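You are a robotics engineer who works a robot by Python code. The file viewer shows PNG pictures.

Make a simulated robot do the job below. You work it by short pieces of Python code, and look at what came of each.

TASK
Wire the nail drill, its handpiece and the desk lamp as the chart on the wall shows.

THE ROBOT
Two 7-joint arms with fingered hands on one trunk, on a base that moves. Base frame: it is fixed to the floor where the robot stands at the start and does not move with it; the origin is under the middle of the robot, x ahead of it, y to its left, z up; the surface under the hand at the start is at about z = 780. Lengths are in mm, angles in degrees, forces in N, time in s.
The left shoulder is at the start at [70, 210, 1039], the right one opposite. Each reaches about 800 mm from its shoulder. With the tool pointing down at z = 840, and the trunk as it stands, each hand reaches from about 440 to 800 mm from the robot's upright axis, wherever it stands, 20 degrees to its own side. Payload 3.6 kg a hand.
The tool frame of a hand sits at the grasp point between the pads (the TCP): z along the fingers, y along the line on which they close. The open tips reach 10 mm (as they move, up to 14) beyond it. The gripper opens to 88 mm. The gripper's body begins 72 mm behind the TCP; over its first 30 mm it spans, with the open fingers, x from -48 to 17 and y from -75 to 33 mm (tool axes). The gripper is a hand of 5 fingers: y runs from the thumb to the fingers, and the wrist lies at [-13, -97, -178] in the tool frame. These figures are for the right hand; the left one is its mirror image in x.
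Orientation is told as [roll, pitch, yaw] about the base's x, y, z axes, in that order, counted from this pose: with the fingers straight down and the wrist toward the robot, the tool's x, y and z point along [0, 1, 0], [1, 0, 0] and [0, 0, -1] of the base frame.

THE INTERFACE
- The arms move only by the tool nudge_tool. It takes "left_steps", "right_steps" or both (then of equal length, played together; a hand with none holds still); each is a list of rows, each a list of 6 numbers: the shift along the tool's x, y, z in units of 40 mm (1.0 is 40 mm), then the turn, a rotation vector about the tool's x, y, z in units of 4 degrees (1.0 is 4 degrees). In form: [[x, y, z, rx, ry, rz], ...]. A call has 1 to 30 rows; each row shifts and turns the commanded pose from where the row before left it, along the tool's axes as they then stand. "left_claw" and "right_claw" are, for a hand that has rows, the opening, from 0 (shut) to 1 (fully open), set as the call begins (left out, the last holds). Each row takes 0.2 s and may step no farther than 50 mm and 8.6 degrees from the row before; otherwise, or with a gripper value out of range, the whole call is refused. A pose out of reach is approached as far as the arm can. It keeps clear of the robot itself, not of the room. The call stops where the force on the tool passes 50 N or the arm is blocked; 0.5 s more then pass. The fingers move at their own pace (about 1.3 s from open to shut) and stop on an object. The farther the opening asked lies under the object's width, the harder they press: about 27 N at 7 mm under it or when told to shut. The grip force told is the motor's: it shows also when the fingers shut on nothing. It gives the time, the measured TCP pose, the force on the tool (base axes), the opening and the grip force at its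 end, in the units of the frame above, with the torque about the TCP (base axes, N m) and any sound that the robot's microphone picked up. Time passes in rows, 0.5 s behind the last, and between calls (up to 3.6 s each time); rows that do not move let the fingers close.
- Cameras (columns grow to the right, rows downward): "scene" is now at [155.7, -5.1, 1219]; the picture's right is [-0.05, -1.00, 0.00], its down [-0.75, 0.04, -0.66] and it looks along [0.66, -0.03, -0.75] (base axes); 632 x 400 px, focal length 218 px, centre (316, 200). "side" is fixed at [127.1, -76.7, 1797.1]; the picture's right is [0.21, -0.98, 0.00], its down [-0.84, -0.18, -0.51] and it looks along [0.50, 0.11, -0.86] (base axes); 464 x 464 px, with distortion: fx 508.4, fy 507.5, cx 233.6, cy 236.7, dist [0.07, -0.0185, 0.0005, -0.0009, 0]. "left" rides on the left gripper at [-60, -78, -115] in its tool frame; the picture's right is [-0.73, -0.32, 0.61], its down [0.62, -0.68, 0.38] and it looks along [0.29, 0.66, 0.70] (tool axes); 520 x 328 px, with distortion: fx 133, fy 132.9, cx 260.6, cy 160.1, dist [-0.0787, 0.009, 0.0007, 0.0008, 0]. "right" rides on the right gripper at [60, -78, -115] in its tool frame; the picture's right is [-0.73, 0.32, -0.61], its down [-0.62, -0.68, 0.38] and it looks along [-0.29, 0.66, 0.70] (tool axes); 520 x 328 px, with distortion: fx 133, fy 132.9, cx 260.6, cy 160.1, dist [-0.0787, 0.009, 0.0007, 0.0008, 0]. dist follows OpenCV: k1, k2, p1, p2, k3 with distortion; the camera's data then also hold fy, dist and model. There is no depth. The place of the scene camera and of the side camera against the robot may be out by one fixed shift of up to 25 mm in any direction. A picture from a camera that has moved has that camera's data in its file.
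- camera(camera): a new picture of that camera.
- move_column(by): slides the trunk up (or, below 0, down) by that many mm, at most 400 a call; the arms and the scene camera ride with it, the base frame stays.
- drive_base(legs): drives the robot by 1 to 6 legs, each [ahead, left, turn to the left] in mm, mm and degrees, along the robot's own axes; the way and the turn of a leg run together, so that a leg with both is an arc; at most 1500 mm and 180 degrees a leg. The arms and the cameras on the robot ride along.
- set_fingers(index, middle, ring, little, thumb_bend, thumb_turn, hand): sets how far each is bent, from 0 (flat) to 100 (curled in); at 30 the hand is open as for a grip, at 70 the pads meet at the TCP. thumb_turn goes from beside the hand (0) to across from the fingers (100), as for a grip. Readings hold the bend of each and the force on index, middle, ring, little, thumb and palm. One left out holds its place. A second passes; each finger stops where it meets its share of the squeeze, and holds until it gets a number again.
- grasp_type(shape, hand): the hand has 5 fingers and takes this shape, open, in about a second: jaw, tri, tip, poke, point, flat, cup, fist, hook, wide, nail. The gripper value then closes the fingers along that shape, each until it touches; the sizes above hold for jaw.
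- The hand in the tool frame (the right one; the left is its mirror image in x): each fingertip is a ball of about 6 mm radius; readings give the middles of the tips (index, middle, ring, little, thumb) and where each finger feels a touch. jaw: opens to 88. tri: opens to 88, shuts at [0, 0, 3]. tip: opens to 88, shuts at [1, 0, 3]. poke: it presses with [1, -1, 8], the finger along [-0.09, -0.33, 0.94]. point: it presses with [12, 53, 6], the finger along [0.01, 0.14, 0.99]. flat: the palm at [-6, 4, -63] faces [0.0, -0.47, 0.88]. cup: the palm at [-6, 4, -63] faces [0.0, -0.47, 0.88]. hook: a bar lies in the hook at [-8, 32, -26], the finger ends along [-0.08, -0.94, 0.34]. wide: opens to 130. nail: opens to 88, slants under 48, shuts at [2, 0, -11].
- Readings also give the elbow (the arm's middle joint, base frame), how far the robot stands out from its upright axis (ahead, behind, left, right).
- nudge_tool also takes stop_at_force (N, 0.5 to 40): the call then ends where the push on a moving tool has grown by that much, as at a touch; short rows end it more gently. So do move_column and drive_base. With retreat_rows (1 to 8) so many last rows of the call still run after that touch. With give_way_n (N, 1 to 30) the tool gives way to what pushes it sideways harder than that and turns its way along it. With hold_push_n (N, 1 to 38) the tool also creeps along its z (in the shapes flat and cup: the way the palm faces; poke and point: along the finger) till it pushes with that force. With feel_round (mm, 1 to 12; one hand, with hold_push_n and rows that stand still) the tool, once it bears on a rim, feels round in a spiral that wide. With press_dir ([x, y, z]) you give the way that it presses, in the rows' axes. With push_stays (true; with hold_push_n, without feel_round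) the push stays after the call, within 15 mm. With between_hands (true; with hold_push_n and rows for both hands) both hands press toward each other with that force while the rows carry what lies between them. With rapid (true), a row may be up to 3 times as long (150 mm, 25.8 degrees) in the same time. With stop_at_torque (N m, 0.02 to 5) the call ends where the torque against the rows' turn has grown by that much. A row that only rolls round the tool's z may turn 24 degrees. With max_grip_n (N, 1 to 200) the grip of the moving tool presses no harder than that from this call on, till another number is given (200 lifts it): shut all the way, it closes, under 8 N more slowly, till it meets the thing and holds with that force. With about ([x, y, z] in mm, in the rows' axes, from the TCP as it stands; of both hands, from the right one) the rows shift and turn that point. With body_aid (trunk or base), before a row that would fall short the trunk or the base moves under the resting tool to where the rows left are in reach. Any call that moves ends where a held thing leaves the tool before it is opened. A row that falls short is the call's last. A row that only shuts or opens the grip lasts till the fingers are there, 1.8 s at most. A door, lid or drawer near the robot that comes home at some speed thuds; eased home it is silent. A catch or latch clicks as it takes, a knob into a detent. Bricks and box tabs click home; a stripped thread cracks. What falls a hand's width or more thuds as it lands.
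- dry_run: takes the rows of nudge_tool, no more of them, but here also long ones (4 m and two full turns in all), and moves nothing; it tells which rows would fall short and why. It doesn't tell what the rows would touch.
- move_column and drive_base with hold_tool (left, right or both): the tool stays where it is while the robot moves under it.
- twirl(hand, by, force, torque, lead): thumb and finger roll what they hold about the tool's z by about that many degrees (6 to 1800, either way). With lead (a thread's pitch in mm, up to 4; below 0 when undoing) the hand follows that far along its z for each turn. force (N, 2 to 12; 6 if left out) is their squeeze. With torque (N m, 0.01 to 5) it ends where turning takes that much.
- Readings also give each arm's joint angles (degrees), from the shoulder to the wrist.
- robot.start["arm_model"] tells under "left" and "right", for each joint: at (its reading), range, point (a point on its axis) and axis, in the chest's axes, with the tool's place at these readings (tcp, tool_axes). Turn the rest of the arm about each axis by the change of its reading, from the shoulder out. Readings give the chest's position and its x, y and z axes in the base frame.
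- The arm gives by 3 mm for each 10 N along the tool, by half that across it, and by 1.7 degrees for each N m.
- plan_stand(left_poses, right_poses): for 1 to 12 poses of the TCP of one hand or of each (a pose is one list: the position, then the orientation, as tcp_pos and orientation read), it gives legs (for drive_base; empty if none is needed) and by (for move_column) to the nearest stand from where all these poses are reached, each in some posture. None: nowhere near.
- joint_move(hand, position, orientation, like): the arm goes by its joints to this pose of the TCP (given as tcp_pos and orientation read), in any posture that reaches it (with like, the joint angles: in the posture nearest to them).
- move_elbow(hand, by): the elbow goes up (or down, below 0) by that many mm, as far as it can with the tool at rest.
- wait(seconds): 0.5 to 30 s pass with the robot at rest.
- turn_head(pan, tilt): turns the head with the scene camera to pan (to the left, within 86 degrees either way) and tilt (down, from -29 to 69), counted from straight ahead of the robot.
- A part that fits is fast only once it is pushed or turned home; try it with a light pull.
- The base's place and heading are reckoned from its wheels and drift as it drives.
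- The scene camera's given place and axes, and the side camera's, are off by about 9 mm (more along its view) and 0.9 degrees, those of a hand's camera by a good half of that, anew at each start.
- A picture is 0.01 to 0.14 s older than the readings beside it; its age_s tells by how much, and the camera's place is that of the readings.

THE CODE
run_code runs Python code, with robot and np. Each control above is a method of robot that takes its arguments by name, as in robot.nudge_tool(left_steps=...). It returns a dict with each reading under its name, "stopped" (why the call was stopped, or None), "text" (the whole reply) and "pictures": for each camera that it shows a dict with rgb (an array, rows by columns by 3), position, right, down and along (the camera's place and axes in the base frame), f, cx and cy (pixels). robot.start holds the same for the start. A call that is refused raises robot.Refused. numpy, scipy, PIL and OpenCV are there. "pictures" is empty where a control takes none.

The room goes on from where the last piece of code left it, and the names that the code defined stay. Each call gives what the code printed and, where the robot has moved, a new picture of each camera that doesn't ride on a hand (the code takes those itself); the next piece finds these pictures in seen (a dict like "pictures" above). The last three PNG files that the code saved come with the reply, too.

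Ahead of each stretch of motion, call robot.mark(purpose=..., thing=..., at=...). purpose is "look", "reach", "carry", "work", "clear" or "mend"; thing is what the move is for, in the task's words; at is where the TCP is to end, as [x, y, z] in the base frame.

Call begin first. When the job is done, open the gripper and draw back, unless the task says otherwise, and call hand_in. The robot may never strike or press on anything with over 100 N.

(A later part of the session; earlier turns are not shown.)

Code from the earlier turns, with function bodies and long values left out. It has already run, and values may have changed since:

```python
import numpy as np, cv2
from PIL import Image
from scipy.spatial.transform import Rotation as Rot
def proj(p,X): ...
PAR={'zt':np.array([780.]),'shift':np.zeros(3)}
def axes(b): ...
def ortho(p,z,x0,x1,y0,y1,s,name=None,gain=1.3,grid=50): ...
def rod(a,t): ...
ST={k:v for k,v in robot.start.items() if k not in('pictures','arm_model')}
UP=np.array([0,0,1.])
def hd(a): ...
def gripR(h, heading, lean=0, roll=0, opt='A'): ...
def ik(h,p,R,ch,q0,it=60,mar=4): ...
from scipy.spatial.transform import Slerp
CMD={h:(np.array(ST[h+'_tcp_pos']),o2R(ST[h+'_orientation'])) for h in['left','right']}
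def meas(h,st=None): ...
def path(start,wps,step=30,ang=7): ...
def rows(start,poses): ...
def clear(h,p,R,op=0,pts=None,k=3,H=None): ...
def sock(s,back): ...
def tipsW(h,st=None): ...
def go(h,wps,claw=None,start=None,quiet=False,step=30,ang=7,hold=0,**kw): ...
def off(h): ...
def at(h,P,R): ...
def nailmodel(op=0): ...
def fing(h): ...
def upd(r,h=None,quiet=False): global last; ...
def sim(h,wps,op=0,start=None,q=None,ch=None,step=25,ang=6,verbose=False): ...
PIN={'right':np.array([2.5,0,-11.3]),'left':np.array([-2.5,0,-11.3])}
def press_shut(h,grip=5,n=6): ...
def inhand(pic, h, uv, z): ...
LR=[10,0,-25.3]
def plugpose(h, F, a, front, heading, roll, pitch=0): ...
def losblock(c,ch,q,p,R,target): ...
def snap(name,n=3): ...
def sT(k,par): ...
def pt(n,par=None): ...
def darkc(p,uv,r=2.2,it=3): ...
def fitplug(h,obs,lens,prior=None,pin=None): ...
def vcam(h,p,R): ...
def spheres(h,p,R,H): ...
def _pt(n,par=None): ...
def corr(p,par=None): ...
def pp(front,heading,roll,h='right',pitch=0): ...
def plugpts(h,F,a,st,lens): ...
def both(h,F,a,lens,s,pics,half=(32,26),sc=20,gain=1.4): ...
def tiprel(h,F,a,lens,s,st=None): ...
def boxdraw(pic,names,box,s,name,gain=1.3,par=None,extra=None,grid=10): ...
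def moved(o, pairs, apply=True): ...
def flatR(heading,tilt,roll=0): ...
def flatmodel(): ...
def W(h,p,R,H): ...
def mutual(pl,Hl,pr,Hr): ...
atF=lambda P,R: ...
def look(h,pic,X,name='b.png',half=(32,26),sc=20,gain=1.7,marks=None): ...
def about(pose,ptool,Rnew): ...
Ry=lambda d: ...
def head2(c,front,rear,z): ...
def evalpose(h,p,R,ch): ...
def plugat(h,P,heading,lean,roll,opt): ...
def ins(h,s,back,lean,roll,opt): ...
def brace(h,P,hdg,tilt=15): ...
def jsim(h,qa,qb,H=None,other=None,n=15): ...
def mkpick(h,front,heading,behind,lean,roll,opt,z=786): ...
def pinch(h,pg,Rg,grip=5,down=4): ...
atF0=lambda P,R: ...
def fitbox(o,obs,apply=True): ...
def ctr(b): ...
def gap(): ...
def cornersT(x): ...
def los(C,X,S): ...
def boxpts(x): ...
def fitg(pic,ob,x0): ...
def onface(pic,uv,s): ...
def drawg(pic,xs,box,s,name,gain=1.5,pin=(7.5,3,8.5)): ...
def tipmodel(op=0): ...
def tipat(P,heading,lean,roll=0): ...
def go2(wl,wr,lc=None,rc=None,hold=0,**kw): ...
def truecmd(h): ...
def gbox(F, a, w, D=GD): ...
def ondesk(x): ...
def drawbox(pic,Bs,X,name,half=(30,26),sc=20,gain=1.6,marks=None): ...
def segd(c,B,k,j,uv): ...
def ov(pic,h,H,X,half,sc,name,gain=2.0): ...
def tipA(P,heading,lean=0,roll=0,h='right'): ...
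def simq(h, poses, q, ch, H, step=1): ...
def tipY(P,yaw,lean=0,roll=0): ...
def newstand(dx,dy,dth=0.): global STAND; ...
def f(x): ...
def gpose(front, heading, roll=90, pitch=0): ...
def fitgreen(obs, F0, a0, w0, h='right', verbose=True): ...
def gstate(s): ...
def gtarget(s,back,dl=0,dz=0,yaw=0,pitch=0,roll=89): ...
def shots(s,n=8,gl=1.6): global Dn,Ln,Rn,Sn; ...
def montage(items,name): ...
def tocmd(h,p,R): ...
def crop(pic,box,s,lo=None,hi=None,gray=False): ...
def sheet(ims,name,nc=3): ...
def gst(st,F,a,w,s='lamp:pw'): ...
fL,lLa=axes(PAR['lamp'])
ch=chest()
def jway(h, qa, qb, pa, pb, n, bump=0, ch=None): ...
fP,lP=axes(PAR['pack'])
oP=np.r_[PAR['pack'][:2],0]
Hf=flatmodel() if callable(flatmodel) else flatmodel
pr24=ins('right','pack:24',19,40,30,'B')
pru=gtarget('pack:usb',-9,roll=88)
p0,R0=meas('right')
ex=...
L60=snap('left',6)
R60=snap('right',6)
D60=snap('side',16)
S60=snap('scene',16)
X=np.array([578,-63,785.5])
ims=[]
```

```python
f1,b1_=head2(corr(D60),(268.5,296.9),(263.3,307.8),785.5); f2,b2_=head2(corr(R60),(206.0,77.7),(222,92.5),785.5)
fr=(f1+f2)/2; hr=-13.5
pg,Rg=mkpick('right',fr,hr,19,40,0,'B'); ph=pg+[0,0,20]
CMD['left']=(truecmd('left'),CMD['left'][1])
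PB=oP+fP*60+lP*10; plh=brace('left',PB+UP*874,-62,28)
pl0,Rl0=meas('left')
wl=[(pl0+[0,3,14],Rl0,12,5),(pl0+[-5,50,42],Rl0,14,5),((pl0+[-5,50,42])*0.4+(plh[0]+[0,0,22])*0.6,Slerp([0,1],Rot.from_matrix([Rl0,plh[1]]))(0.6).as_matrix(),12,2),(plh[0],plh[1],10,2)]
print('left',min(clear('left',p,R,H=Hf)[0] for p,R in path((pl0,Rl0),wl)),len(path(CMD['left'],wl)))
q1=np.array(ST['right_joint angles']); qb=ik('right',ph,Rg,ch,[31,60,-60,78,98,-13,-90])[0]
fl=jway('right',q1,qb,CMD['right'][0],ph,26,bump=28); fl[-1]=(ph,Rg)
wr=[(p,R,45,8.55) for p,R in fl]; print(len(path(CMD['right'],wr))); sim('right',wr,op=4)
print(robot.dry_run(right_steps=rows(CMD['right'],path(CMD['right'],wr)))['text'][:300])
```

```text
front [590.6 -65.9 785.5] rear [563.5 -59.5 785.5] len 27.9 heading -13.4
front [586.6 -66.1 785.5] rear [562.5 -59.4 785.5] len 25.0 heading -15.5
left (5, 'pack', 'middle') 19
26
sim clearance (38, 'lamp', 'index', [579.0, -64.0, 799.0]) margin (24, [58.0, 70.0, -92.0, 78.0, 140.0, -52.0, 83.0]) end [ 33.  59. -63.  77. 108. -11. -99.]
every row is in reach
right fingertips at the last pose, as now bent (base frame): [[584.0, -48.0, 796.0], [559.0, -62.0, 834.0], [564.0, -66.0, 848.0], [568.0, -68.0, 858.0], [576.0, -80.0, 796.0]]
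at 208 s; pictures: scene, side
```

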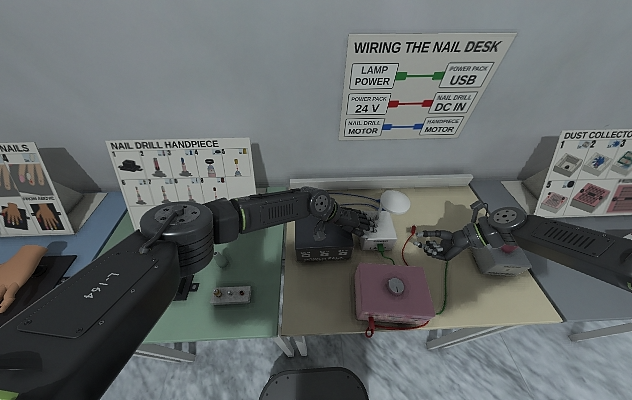

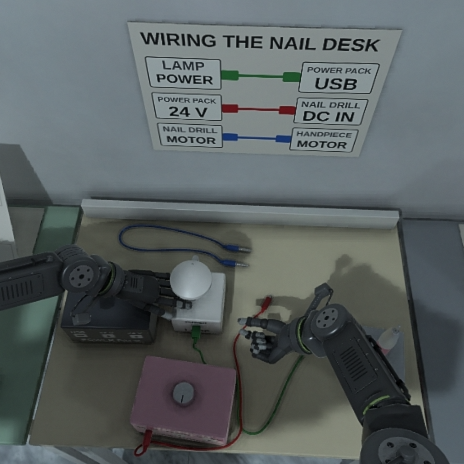

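```python
robot.mark(purpose='reach',thing='free red plug (left hand to the power pack top)',at=ph.round(1).tolist())
upd(robot.grasp_type(shape='nail',hand='right'),'right',True)
r=go2(wl,wr,rc=0.245,hold=1)
R61=snap('right',8); L61=snap('left',8); D61=snap('side',8); S61=snap('scene',8)
print(tipsW('right')[[0,4]].round(1),tipsW('left')[:3].round(1))
c=corr(R61); Xs=[fr+hd(hr)*10,fr,fr-hd(hr)*25.3]+list(tipsW('right')[[0,4]]); print(proj(c,Xs).round(1).tolist())
look('right',R61,fr-hd(hr)*12,'a.png',half=(36,28),sc=18,gain=1.4,marks=Xs)
look('left',L61,pt('pack:12'),'b.png',half=(44,46),sc=12,gain=2.2,marks=[pt('pack:'+k) for k in('usb','12','24')]+[pt('pack.'+k) for k in('tFL','tFR','bFR','bFL')])
```

```text
t 215.5 stopped: None
  left [441.1, 328.8, 856.2] [3.2, 0.0, -64.0] F [0.8, -0.2, -0.5] T [0.0, -0.02, 0.0] open 0.2 grip 0.1 q [80.0, 33.0, -115.0, 94.0, 85.0, -24.0, -14.0]
  right [579.1, -63.2, 797.9] [-39.9, 0.3, 76.8] F [0.5, -0.1, 0.0] T [0.02, 0.02, -0.01] open 21.2 grip 0.0 q [33.0, 60.0, -64.0, 78.0, 106.0, -10.0, -97.0]
  > left joints allow a turn about the tool's z of: [0.0, 0.0]
  > right joints allow a turn about the tool's z of: [360.0, -220.0]
[[575.2 -45.  803.8]
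 [567.8 -77.8 805. ]] [[466.5 251.  876.9]
 [487.9 252.6 874.7]
 [500.  266.2 878.3]]
[[252.6, 193.0], [250.9, 188.5], [245.9, 175.1], [267.3, 170.4], [258.6, 195.1]]
at 215 s; pictures: scene, side, a.png, b.png
```

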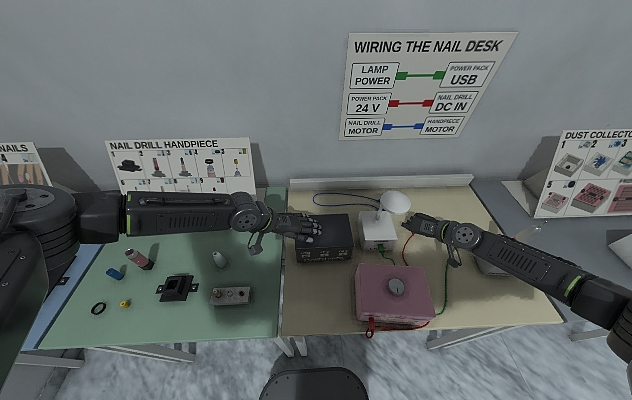

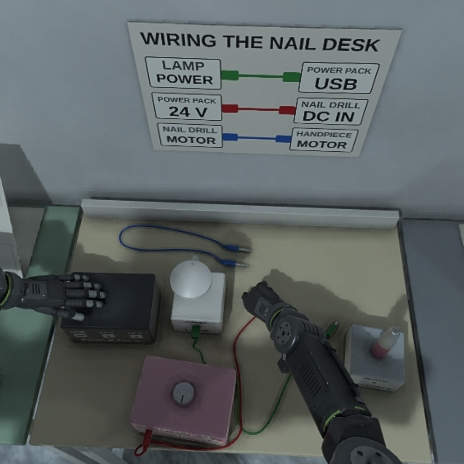

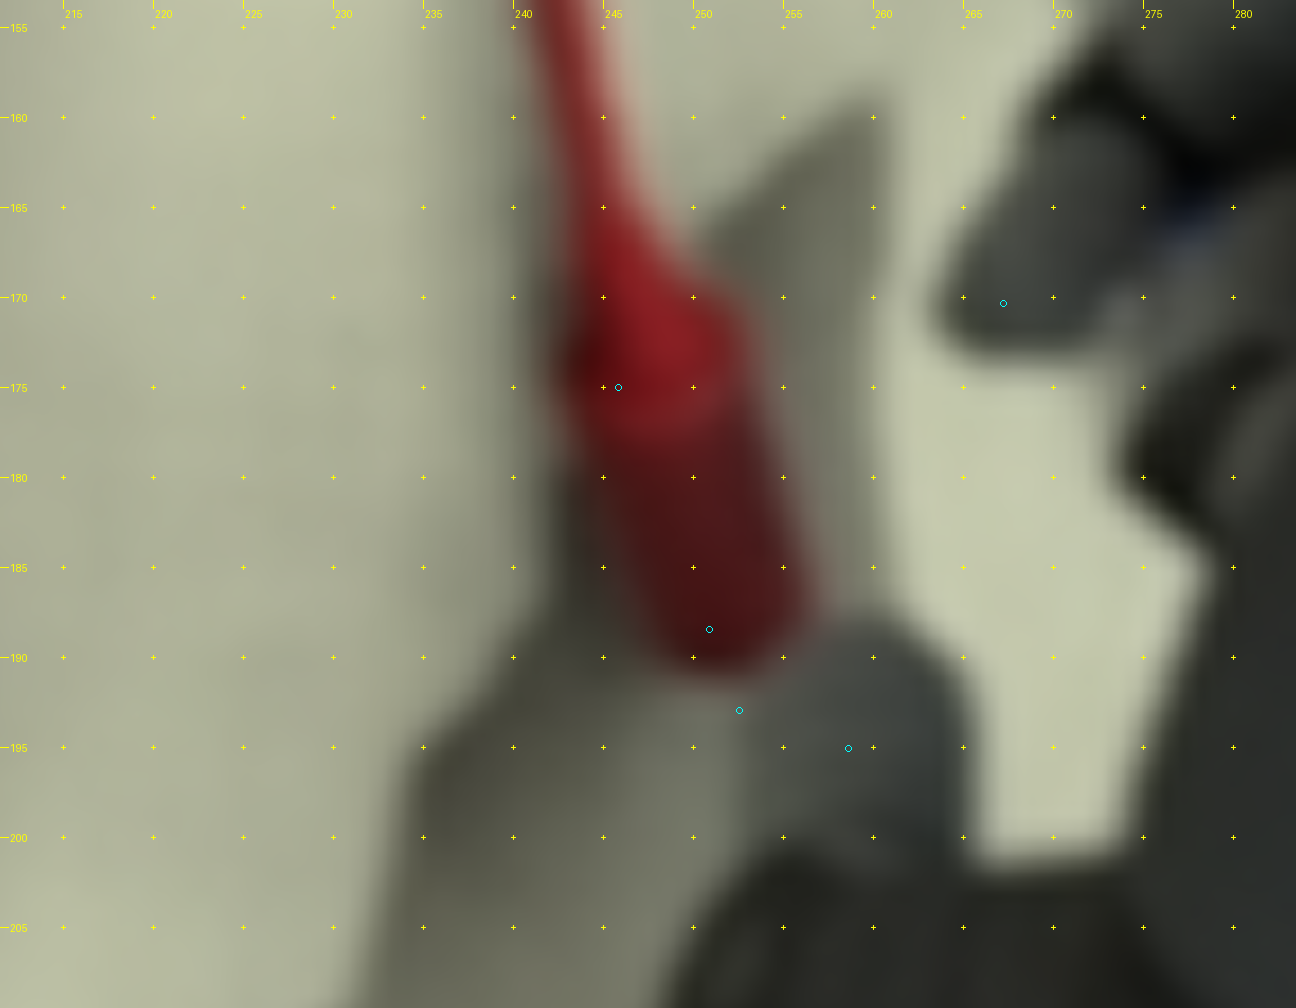

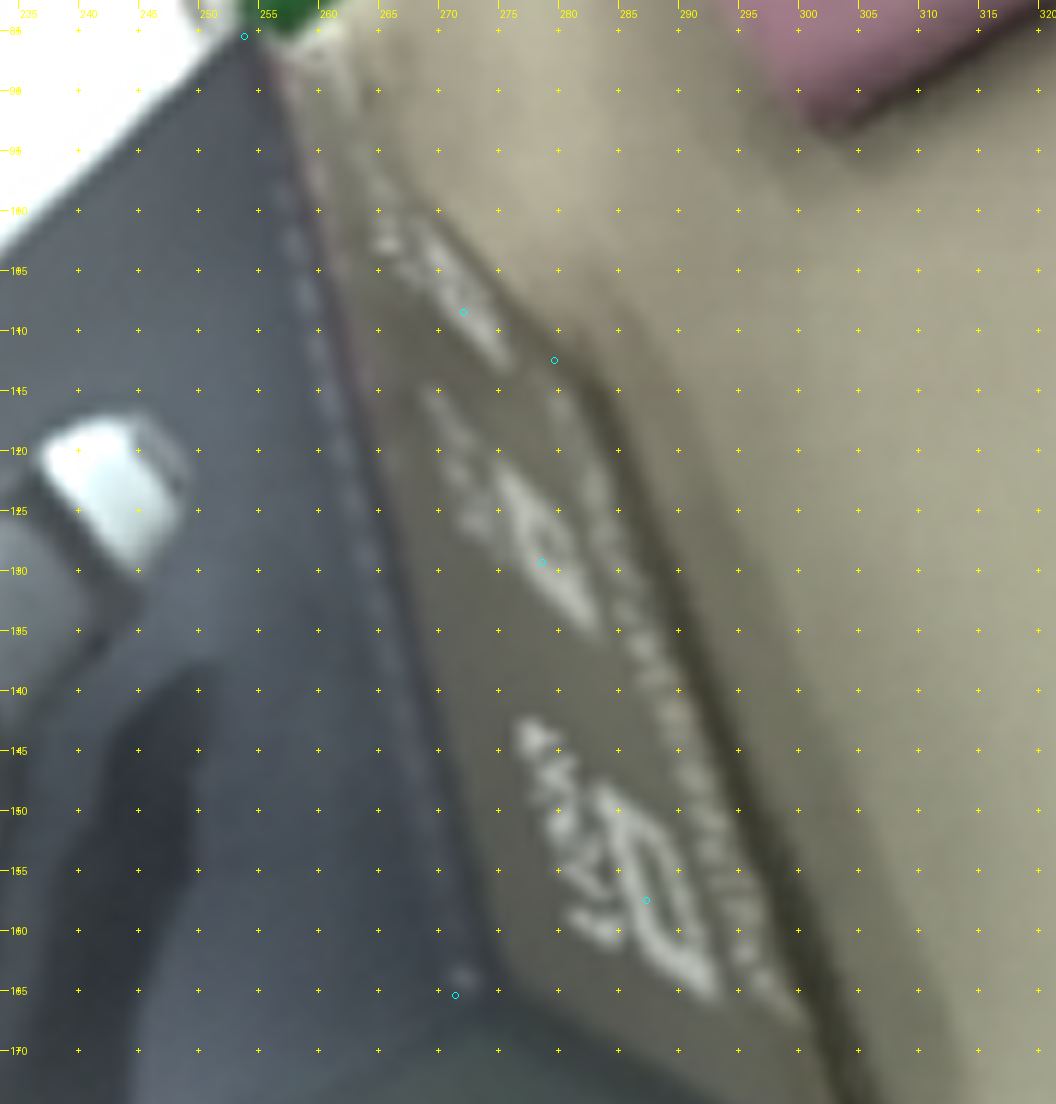

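```python
sh=np.array([0.5,-1.3])
f3,b3=head2(corr(R61),np.array([251.9,187.3])-sh,np.array([247.7,173.5])-sh,785.5)
mid=(f3+b3)/2; hr=-14.5; P=mid-hd(hr)*6.0
pg,Rg=plugat('right',np.r_[P[:2],786],hr,40,0,'B')
T=tipsW('right')[[0,4]]; p,R=meas('right'); Pm=T.mean(0); print('pinch now',Pm.round(1),'target',P.round(1),(p+R@PIN['right']).round(1))
# command so that the measured middle of the tips lands on the target
dP=np.r_[P[:2]-Pm[:2],786-Pm[2]]; pg=CMD['right'][0]+dP; pg=pg+(CMD['right'][1]-Rg)@PIN['right']
robot.mark(purpose='reach',thing='free red plug',at=pg.round(1).tolist())
ok=pinch('right',pg,Rg,5,5)
R62=snap('right',8); look('right',R62,mid,'a.png',half=(36,28),sc=18,gain=1.6,marks=list(tipsW('right')[[0,4]]))
```

```text
front [590.2 -65.5 785.5] rear [566.8 -58.3 785.5] len 24.5 heading -17.1
pinch now [571.5 -61.4 804.4] target [572.7 -60.4 785.5] [570.2 -61.1 805. ]
t 217.6 stopped: stopped in row 8 (right hand): the force on the tool changed by as much as was asked; the commanded pose now lies on the row's line, as far along as the tool got
  right [579.0, -62.5, 778.6] [-39.7, 0.1, 75.7] F [1.1, 0.1, 0.5] T [0.01, 0.03, 0.05] open 21.7 grip 0.1 q [31.0, 57.0, -62.0, 75.0, 107.0, -10.0, -100.0]
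  > right joints allow a turn about the tool's z of: [360.0, -220.0]
  > stopped in row 8 (right hand): the force on the tool changed by as much as was asked; the commanded pose now lies on the row's line, as far along as the tool got
[[574.9 -43.8 785.8]
 [567.1 -78.5 786.8]] [0.4, 0.0, 0.0, 0.1, 1.0, 0.0]
t 219.8 stopped: None
  right [579.6, -61.9, 779.7] [-39.7, 0.1, 75.7] F [-0.4, -0.4, 3.2] T [-0.01, 0.02, -0.02] open 8.9 grip 4.9 q [30.0, 57.0, -61.0, 75.0, 108.0, -10.0, -100.0]
  > right joints allow a turn about the tool's z of: [360.0, -220.0]
  tips [[3.5, 8.9, -10.9], [2.0, -11.6, -11.5]] ff [7.1, 0.0, 0.0, 0.0, 4.1, 0.0] touch [[2.8, 4.7, -7.7], None, None, None, [3.4, -7.5, -10.3]]
[[572.4 -50.9 785.8]
 [568.1 -70.9 787.3]]
at 220 s; pictures: scene, side, a.png
```

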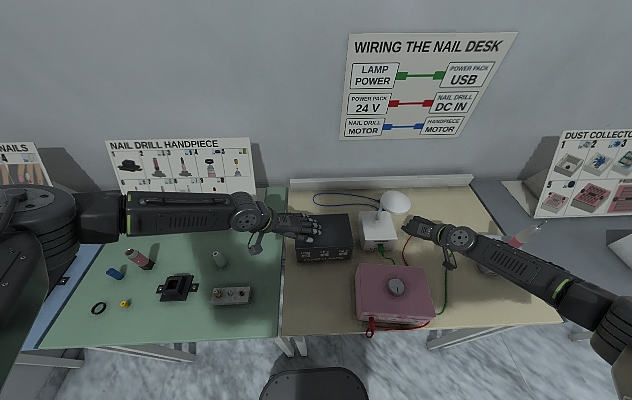

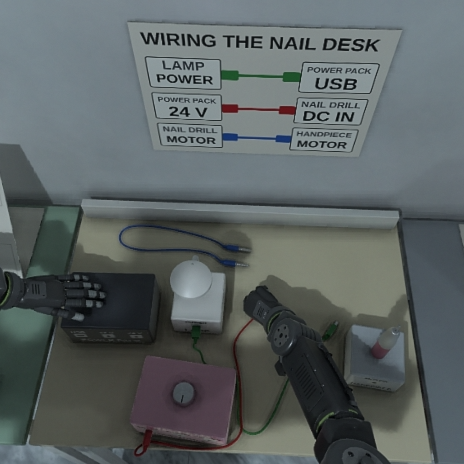

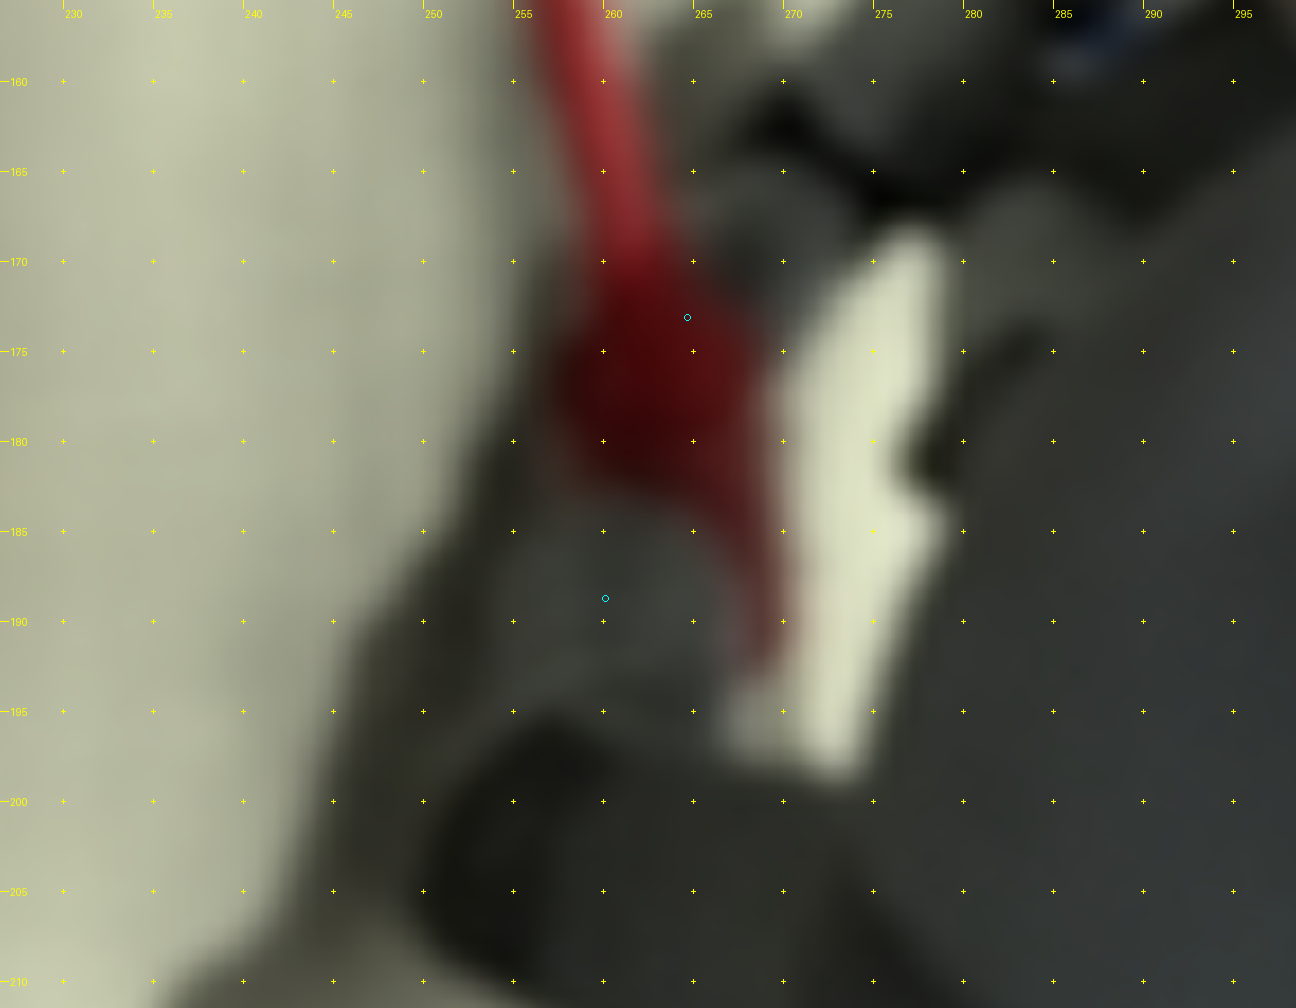

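```python
CMD['right']=(truecmd('right'),CMD['right'][1]); p,R=meas('right')
robot.mark(purpose='carry',thing='red plug to the power pack 24 V socket',at=(p+[-25,-8,28]).round(1).tolist())
r=go('right',[(p+[0,0,8],R,6,5),(p+[-5,-2,16],R,8,5),(p+[-25,-8,28],R,12,5)]); fing('right')
R63=snap('right',8); p,R=meas('right'); X=tipsW('right')[[0,4]].mean(0)
Xs=[X+hd(hr)*31,X+hd(hr)*21,X-hd(hr)*4]
look('right',R63,X,'a.png',half=(36,28),sc=18,gain=1.6,marks=Xs+list(tipsW('right')[[0,4]]))
```

```text
t 221.8 stopped: None
  right [554.8, -69.5, 806.8] [-39.8, 0.0, 75.7] F [-0.1, 0.3, -0.3] T [0.01, -0.01, 0.0] open 8.1 grip 3.2 q [40.0, 67.0, -78.0, 86.0, 93.0, -3.0, -78.0]
  > right joints allow a turn about the tool's z of: [210.0, -200.0]
  tips [[2.9, 9.1, -9.9], [1.6, -13.3, -12.2]] ff [2.5, 0.0, 0.1, 0.1, 2.6, 0.0] touch [[1.6, 5.2, -10.5], None, None, None, [2.1, -7.8, -10.8]]
at 222 s; pictures: scene, side, a.png
```

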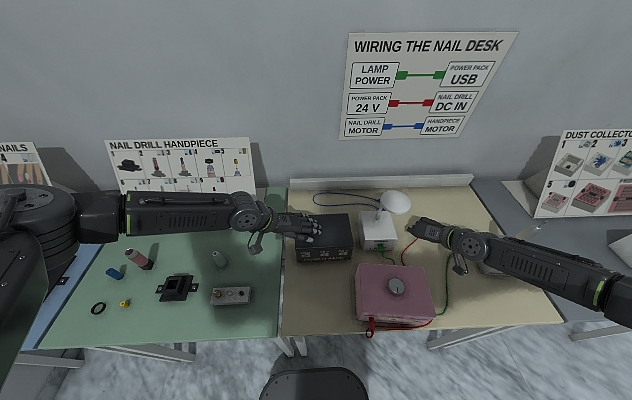

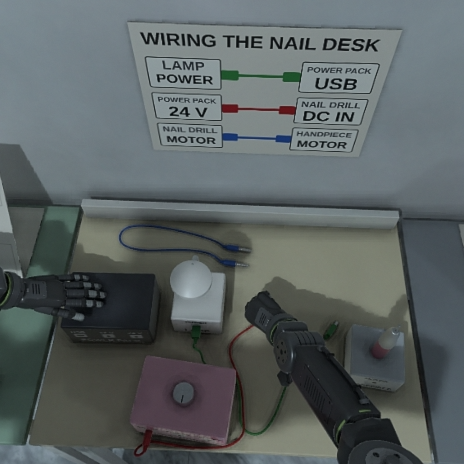

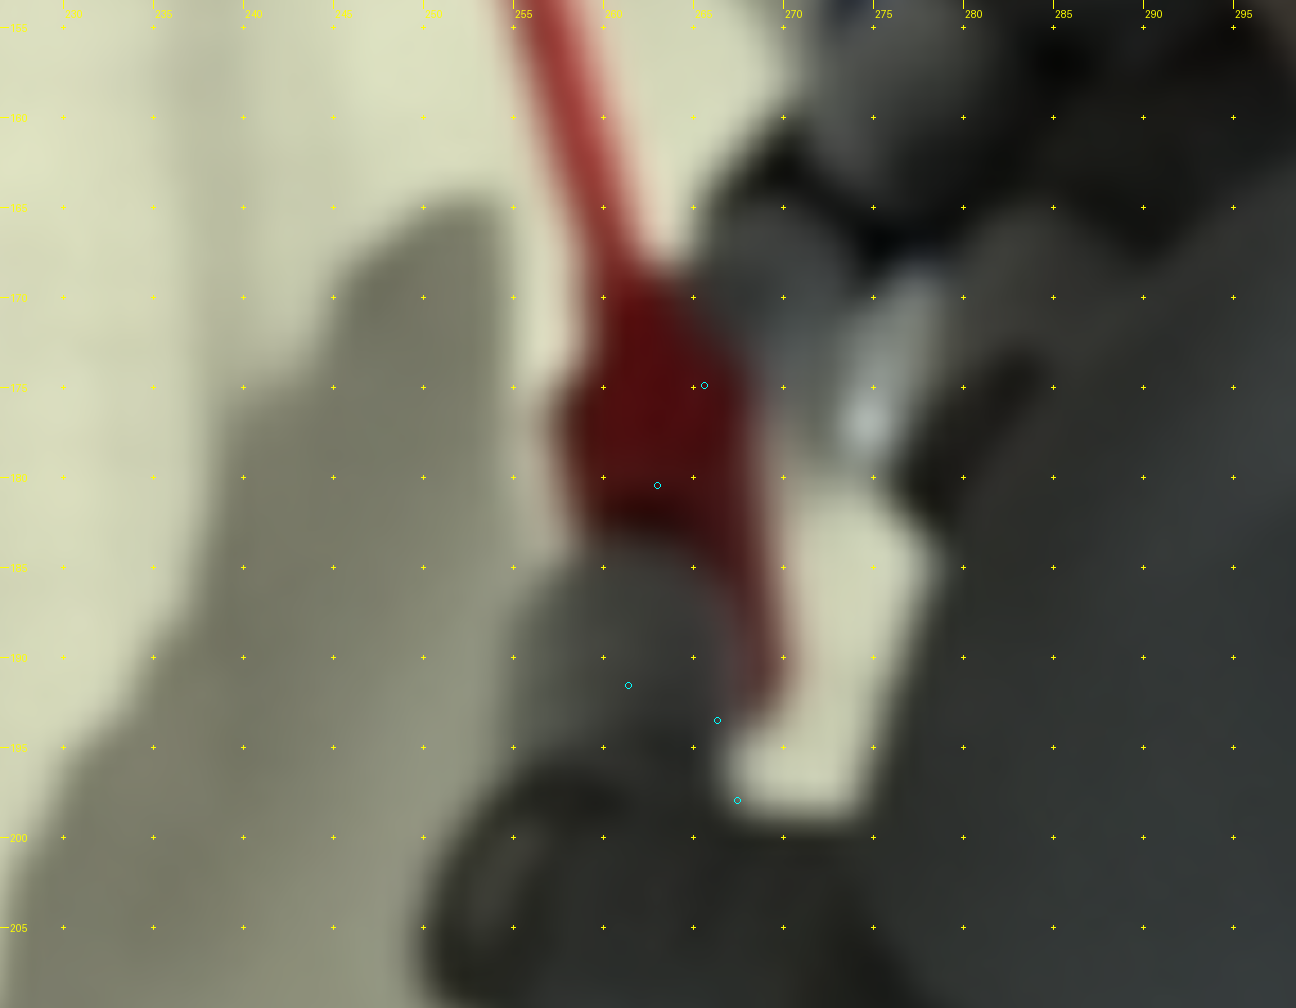

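```python
p,R=meas('right'); PINr=(np.array(ST['right_fingertips'])[0]+np.array(ST['right_fingertips'])[4])/2; print(PINr.round(1))
Fr=R.T@(tipsW('right')[[0,4]].mean(0)+hd(hr)*20.5-p); ar=R.T@hd(hr)
def rpose(P,hdg,roll,pitch=0,F=None,a=None):
    a=ar if a is None else a; F=Fr if F is None else F
    zt_=np.array([0,0,1.])-a*a[2]; zt_/=np.linalg.norm(zt_); Tt=np.array([a,zt_,np.cross(a,zt_)]).T
    A=hd(hdg)*np.cos(np.radians(pitch))+UP*np.sin(np.radians(pitch)); dn=-UP+A*A[2]; dn/=np.linalg.norm(dn)
    R=rod(A,np.radians(-roll))@np.array([A,dn,np.cross(A,dn)]).T@Tt.T
    return np.array(P,float)-R@F,R
print(np.round(rpose(p+R@Fr,hr,0)[0]-p,1),np.round(rpose(p+R@Fr,hr,30)[1]-gripR('right',hr,40,30,'B'),2).max())
yP=PAR['pack'][2]
wp=[rpose((515,-92,840),-8,0),rpose((435,-103,878),6,0),rpose((348,-78,900),28,3),rpose((275,5,902),52,6),rpose((255,105,897),62,10),rpose((268,190,885),52,16),rpose((340,180,855),24,24),rpose(sock('pack:24',24)+UP*3,yP,30)]
ps=path(CMD['right'],wp); print(len(ps))
qs=simq('right',ps,np.array(ST['right_joint angles']),ch,nailmodel(-2),4); sim('right',wp,op=-2)
print(min(mutual(meas('left'),Hf,pp_,nailmodel(-2)) for pp_ in ps))
print(robot.dry_run(right_steps=rows(CMD['right'],ps))['text'][:400])
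```

```text
[  2.2  -2.1 -11. ]
[-0. -0. -0.] -0.0
29
margin 4 hand clearance (7, 'drill', 'thumb', 28)
[[   8   63  -34   91   91  -18  -91]
 [ -27   55   11  104   98  -43 -113]
 [ -44   53   27  115  105  -58 -130]
 [ -50   56   24  127  102  -64 -139]
 [ -16   80  -26  136   93  -40 -128]
 [  37   60  -85  139   42  -43  -70]
 [  23   50  -70  134   21  -58  -51]
 [  28   39  -69  116   14  -66  -39]]
sim clearance (7, 'drill', 'thumb', [402.0, 168.0, 816.0]) margin (-1, [-64.0, 123.0, 8.0, 139.0, 149.0, -3.0, -170.0]) end [ -64.  145.   16.  128.  162.   23. -127.]
(62, 'thumb', 'little')
every row is in reach
right fingertips at the last pose, as now bent (base frame): [[392.0, 177.0, 816.0], [376.0, 181.0, 852.0], [382.0, 187.0, 864.0], [386.0, 192.0, 873.0], [395.0, 159.0, 829.0]]
at 222 s; pictures: scene, side
```

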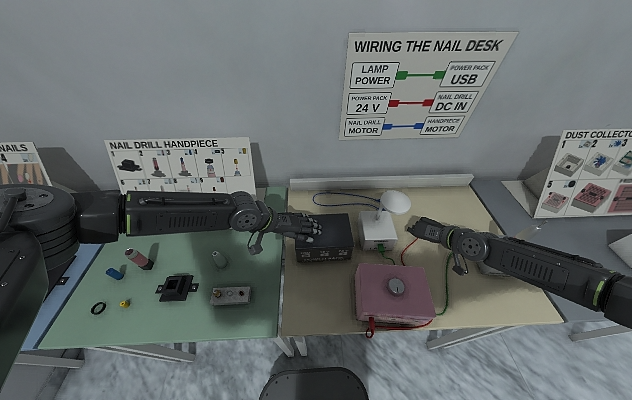

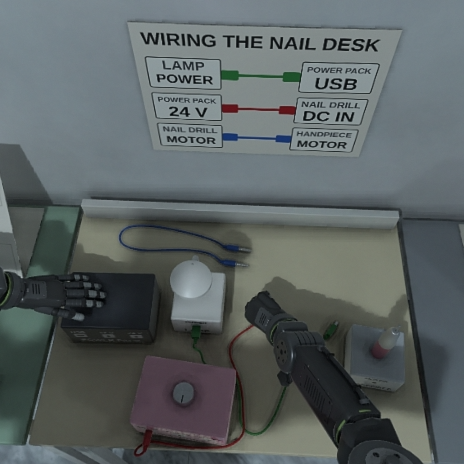

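```python
for y,z in ((0,895),(100,895),(185,870)):
    for x in (270,300,330):
        best=[]
        for hdg in (20,40,60,75):
            for roll in (0,12,24):
                for pitch in (0,-15):
                    p_,R_=rpose((x,y,z),hdg,roll,pitch); sc,d=evalpose('right',p_,R_,ch); c_=clear('right',p_,R_,H=nailmodel(-2),k=1)[0][0]
                    if c_>12: best.append((round(sc[1,1]),hdg,roll,pitch,c_,round(x-65*np.cos(np.radians(hdg)))))
        print(y,x,sorted(best)[::-1][:3])
```

```text
0 270 [(19, 75, 0, -15, 29, 253), (18, 60, 0, -15, 29, 238), (17, 60, 0, 0, 24, 238)]
0 300 [(24, 60, 0, -15, 28, 268), (20, 75, 12, -15, 26, 283), (19, 60, 0, 0, 23, 268)]
0 330 [(23, 60, 12, 0, 21, 298), (23, 60, 0, -15, 28, 298), (23, 40, 0, 0, 23, 280)]
100 270 [(21, 75, 0, 0, 23, 253), (18, 75, 0, -15, 28, 253), (15, 60, 0, 0, 24, 238)]
100 300 [(24, 75, 0, 0, 13, 283), (24, 75, 0, -15, 17, 283), (20, 60, 0, 0, 14, 268)]
100 330 [(26, 75, 0, -15, 15, 313), (25, 60, 0, -15, 14, 298), (24, 75, 12, 0, 13, 313)]
185 270 [(24, 75, 0, 0, 20, 253), (24, 75, 0, -15, 26, 253), (18, 75, 12, -15, 30, 253)]
185 300 [(30, 75, 0, 0, 18, 283), (30, 75, 0, -15, 25, 283), (24, 60, 0, -15, 21, 268)]
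185 330 [(30, 75, 0, 0, 17, 313), (29, 75, 12, -15, 27, 313), (29, 60, 0, -15, 20, 298)]
at 222 s; pictures: none, as the robot has not moved
```

```python
wp1=[rpose((515,-92,840),-4,0),rpose((435,-103,876),16,0),rpose((345,-72,895),42,0),rpose((282,10,897),62,0),rpose((262,105,890),70,0),rpose((270,195,872),66,2)]
wp2=[rpose((335,200,856),40,16),rpose((385,182,838),20,28),rpose(sock('pack:24',22)+UP*1,yP,33)]
ps=path(CMD['right'],wp1+wp2); print(len(path(CMD['right'],wp1)),len(ps))
qs=simq('right',ps,np.array(ST['right_joint angles']),ch,nailmodel(-2),4); sim('right',wp1+wp2,op=-2)
print(robot.dry_run(right_steps=rows(CMD['right'],path(CMD['right'],wp1)))['text'][:400])
```

```text
22 33
margin 14 hand clearance (9, 'drill', 'thumb', 32)
[[  11   63  -38   88   94  -18  -93]
 [ -23   68   -2   99  119  -37 -129]
 [ -43   66   19  107  121  -60 -146]
 [ -43   71   12  118  117  -64 -151]
 [ -12   67  -21  126  104  -64 -138]
 [   8   55  -44  126   88  -60 -121]
 [  19   53  -59  127   61  -47  -91]
 [  29   49  -73  126   27  -53  -53]
 [  42   40  -86  115   15  -67  -28]]
sim clearance (9, 'drill', 'thumb', [404.0, 168.0, 814.0]) margin (-1, [-64.0, 107.0, 13.0, 126.0, 145.0, -33.0, -170.0]) end [ -64.  145.   15.  128.  162.   24. -129.]
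every row is in reach
right fingertips at the last pose, as now bent (base frame): [[252.0, 181.0, 869.0], [256.0, 163.0, 904.0], [260.0, 169.0, 918.0], [262.0, 173.0, 927.0], [272.0, 172.0, 873.0]]
at 222 s; pictures: scene, side
```

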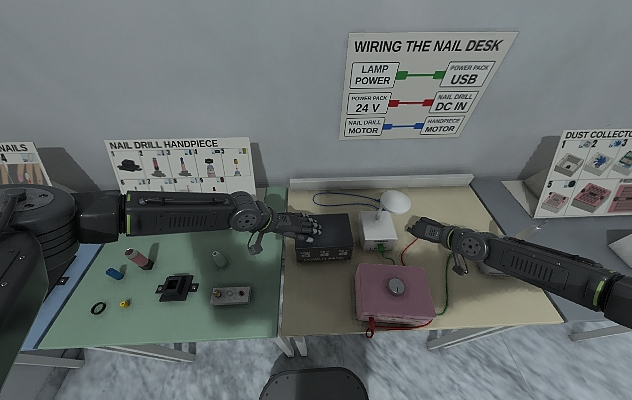

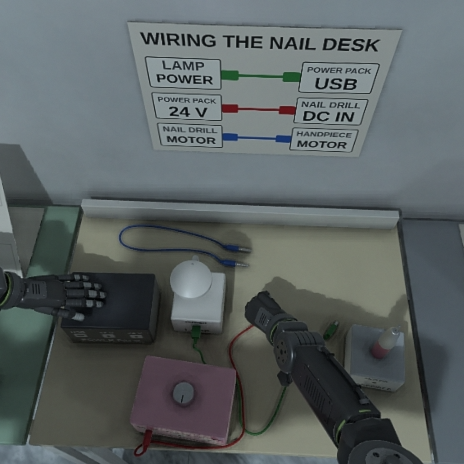

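```python
robot.mark(purpose='carry',thing='red plug to the power pack 24 V socket',at=wp2[-1][0].round(1).tolist())
r=go('right',wp1,claw=0.0,max_grip_n=6,step=25,ang=6); fing('right')
R64=snap('right',6); D64=snap('side',6); S64=snap('scene',6); L64=snap('left',6)
X=tipsW('right')[[0,4]].mean(0); look('right',R64,X,'a.png',half=(36,28),sc=14,gain=1.6,marks=plugpts('right',Fr,ar,ST,LR))
sheet([crop(D64,(60,310,300,463),4,0,200),crop(S64,(290,230,470,360),5,0,200)],'b.png',2); print(ST['right_elbow'] if 'right_elbow' in ST else '')
```

```text
t 227.9 stopped: None
  right [264.7, 185.9, 862.5] [-39.7, 2.2, 156.3] F [-0.3, -0.5, -0.1] T [0.02, 0.0, 0.04] open 8.0 grip 2.7 q [3.0, 45.0, -37.0, 125.0, 80.0, -67.0, -118.0]
  > right joints allow a turn about the tool's z of: [140.0, -130.0]
  tips [[2.9, 9.1, -9.9], [2.6, -13.3, -10.6]] ff [2.8, 0.0, 0.1, 0.0, 3.0, 0.0] touch [[3.1, 5.3, -11.7], None, None, None, [3.2, -8.6, -10.2]]
[141.7, -192.8, 1012.1]
at 228 s; pictures: scene, side, a.png, b.png
```

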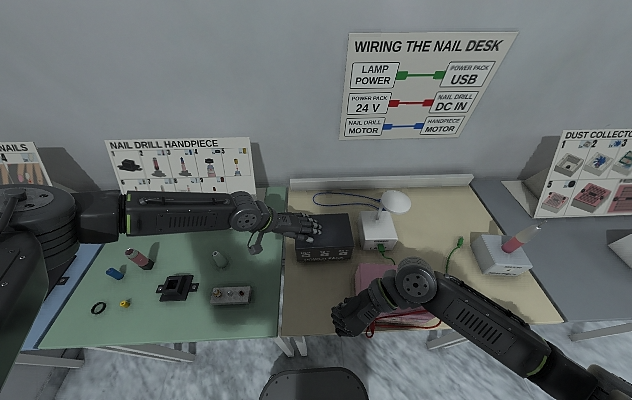

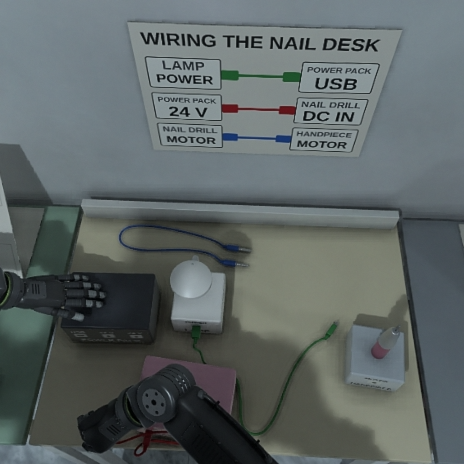

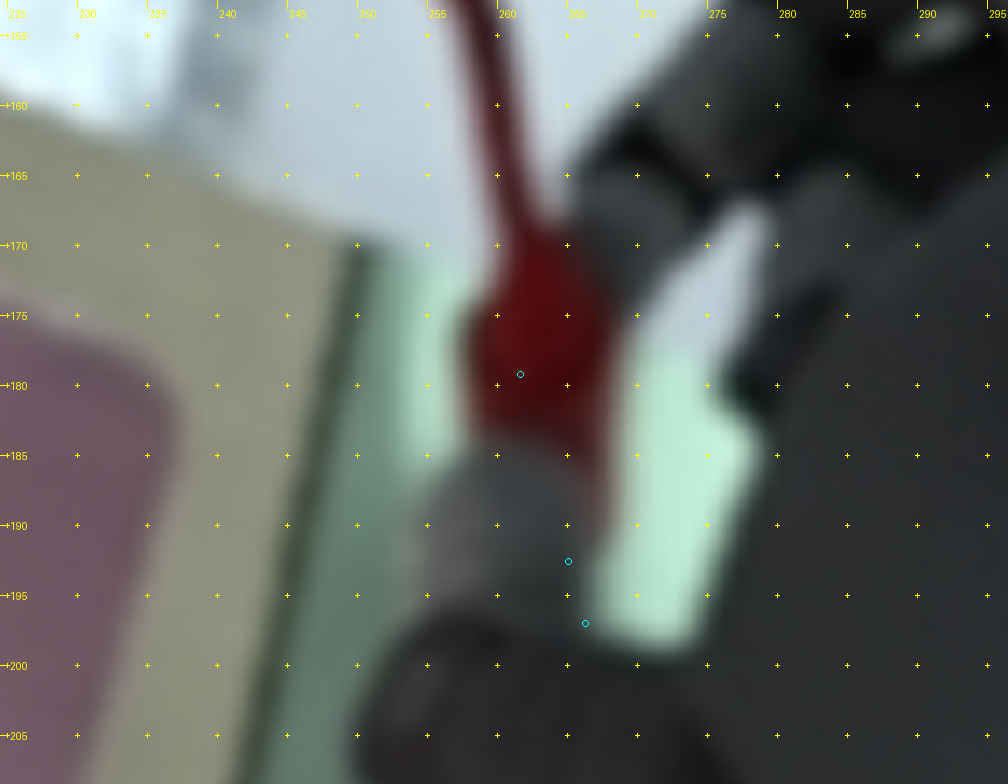

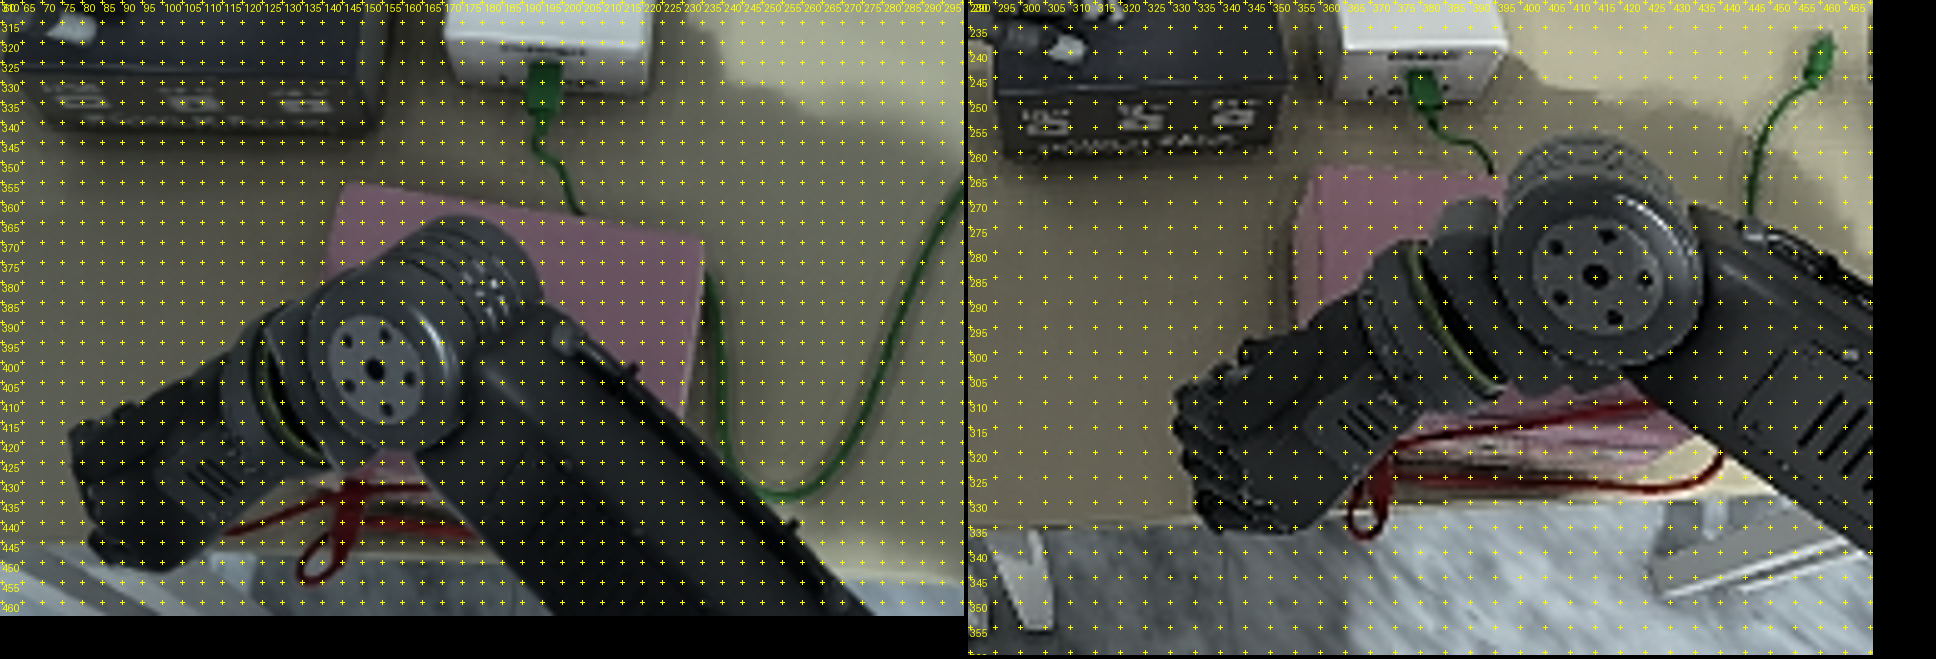

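```python
Image.fromarray(np.clip(R64['rgb']*1.5,0,255).astype(np.uint8)).resize((1560,984),Image.BICUBIC).save('a.png')
crop(L64,(250,0,470,170),7,0,190).save('b.png')
```

```text
at 228 s; pictures: a.png, b.png
```

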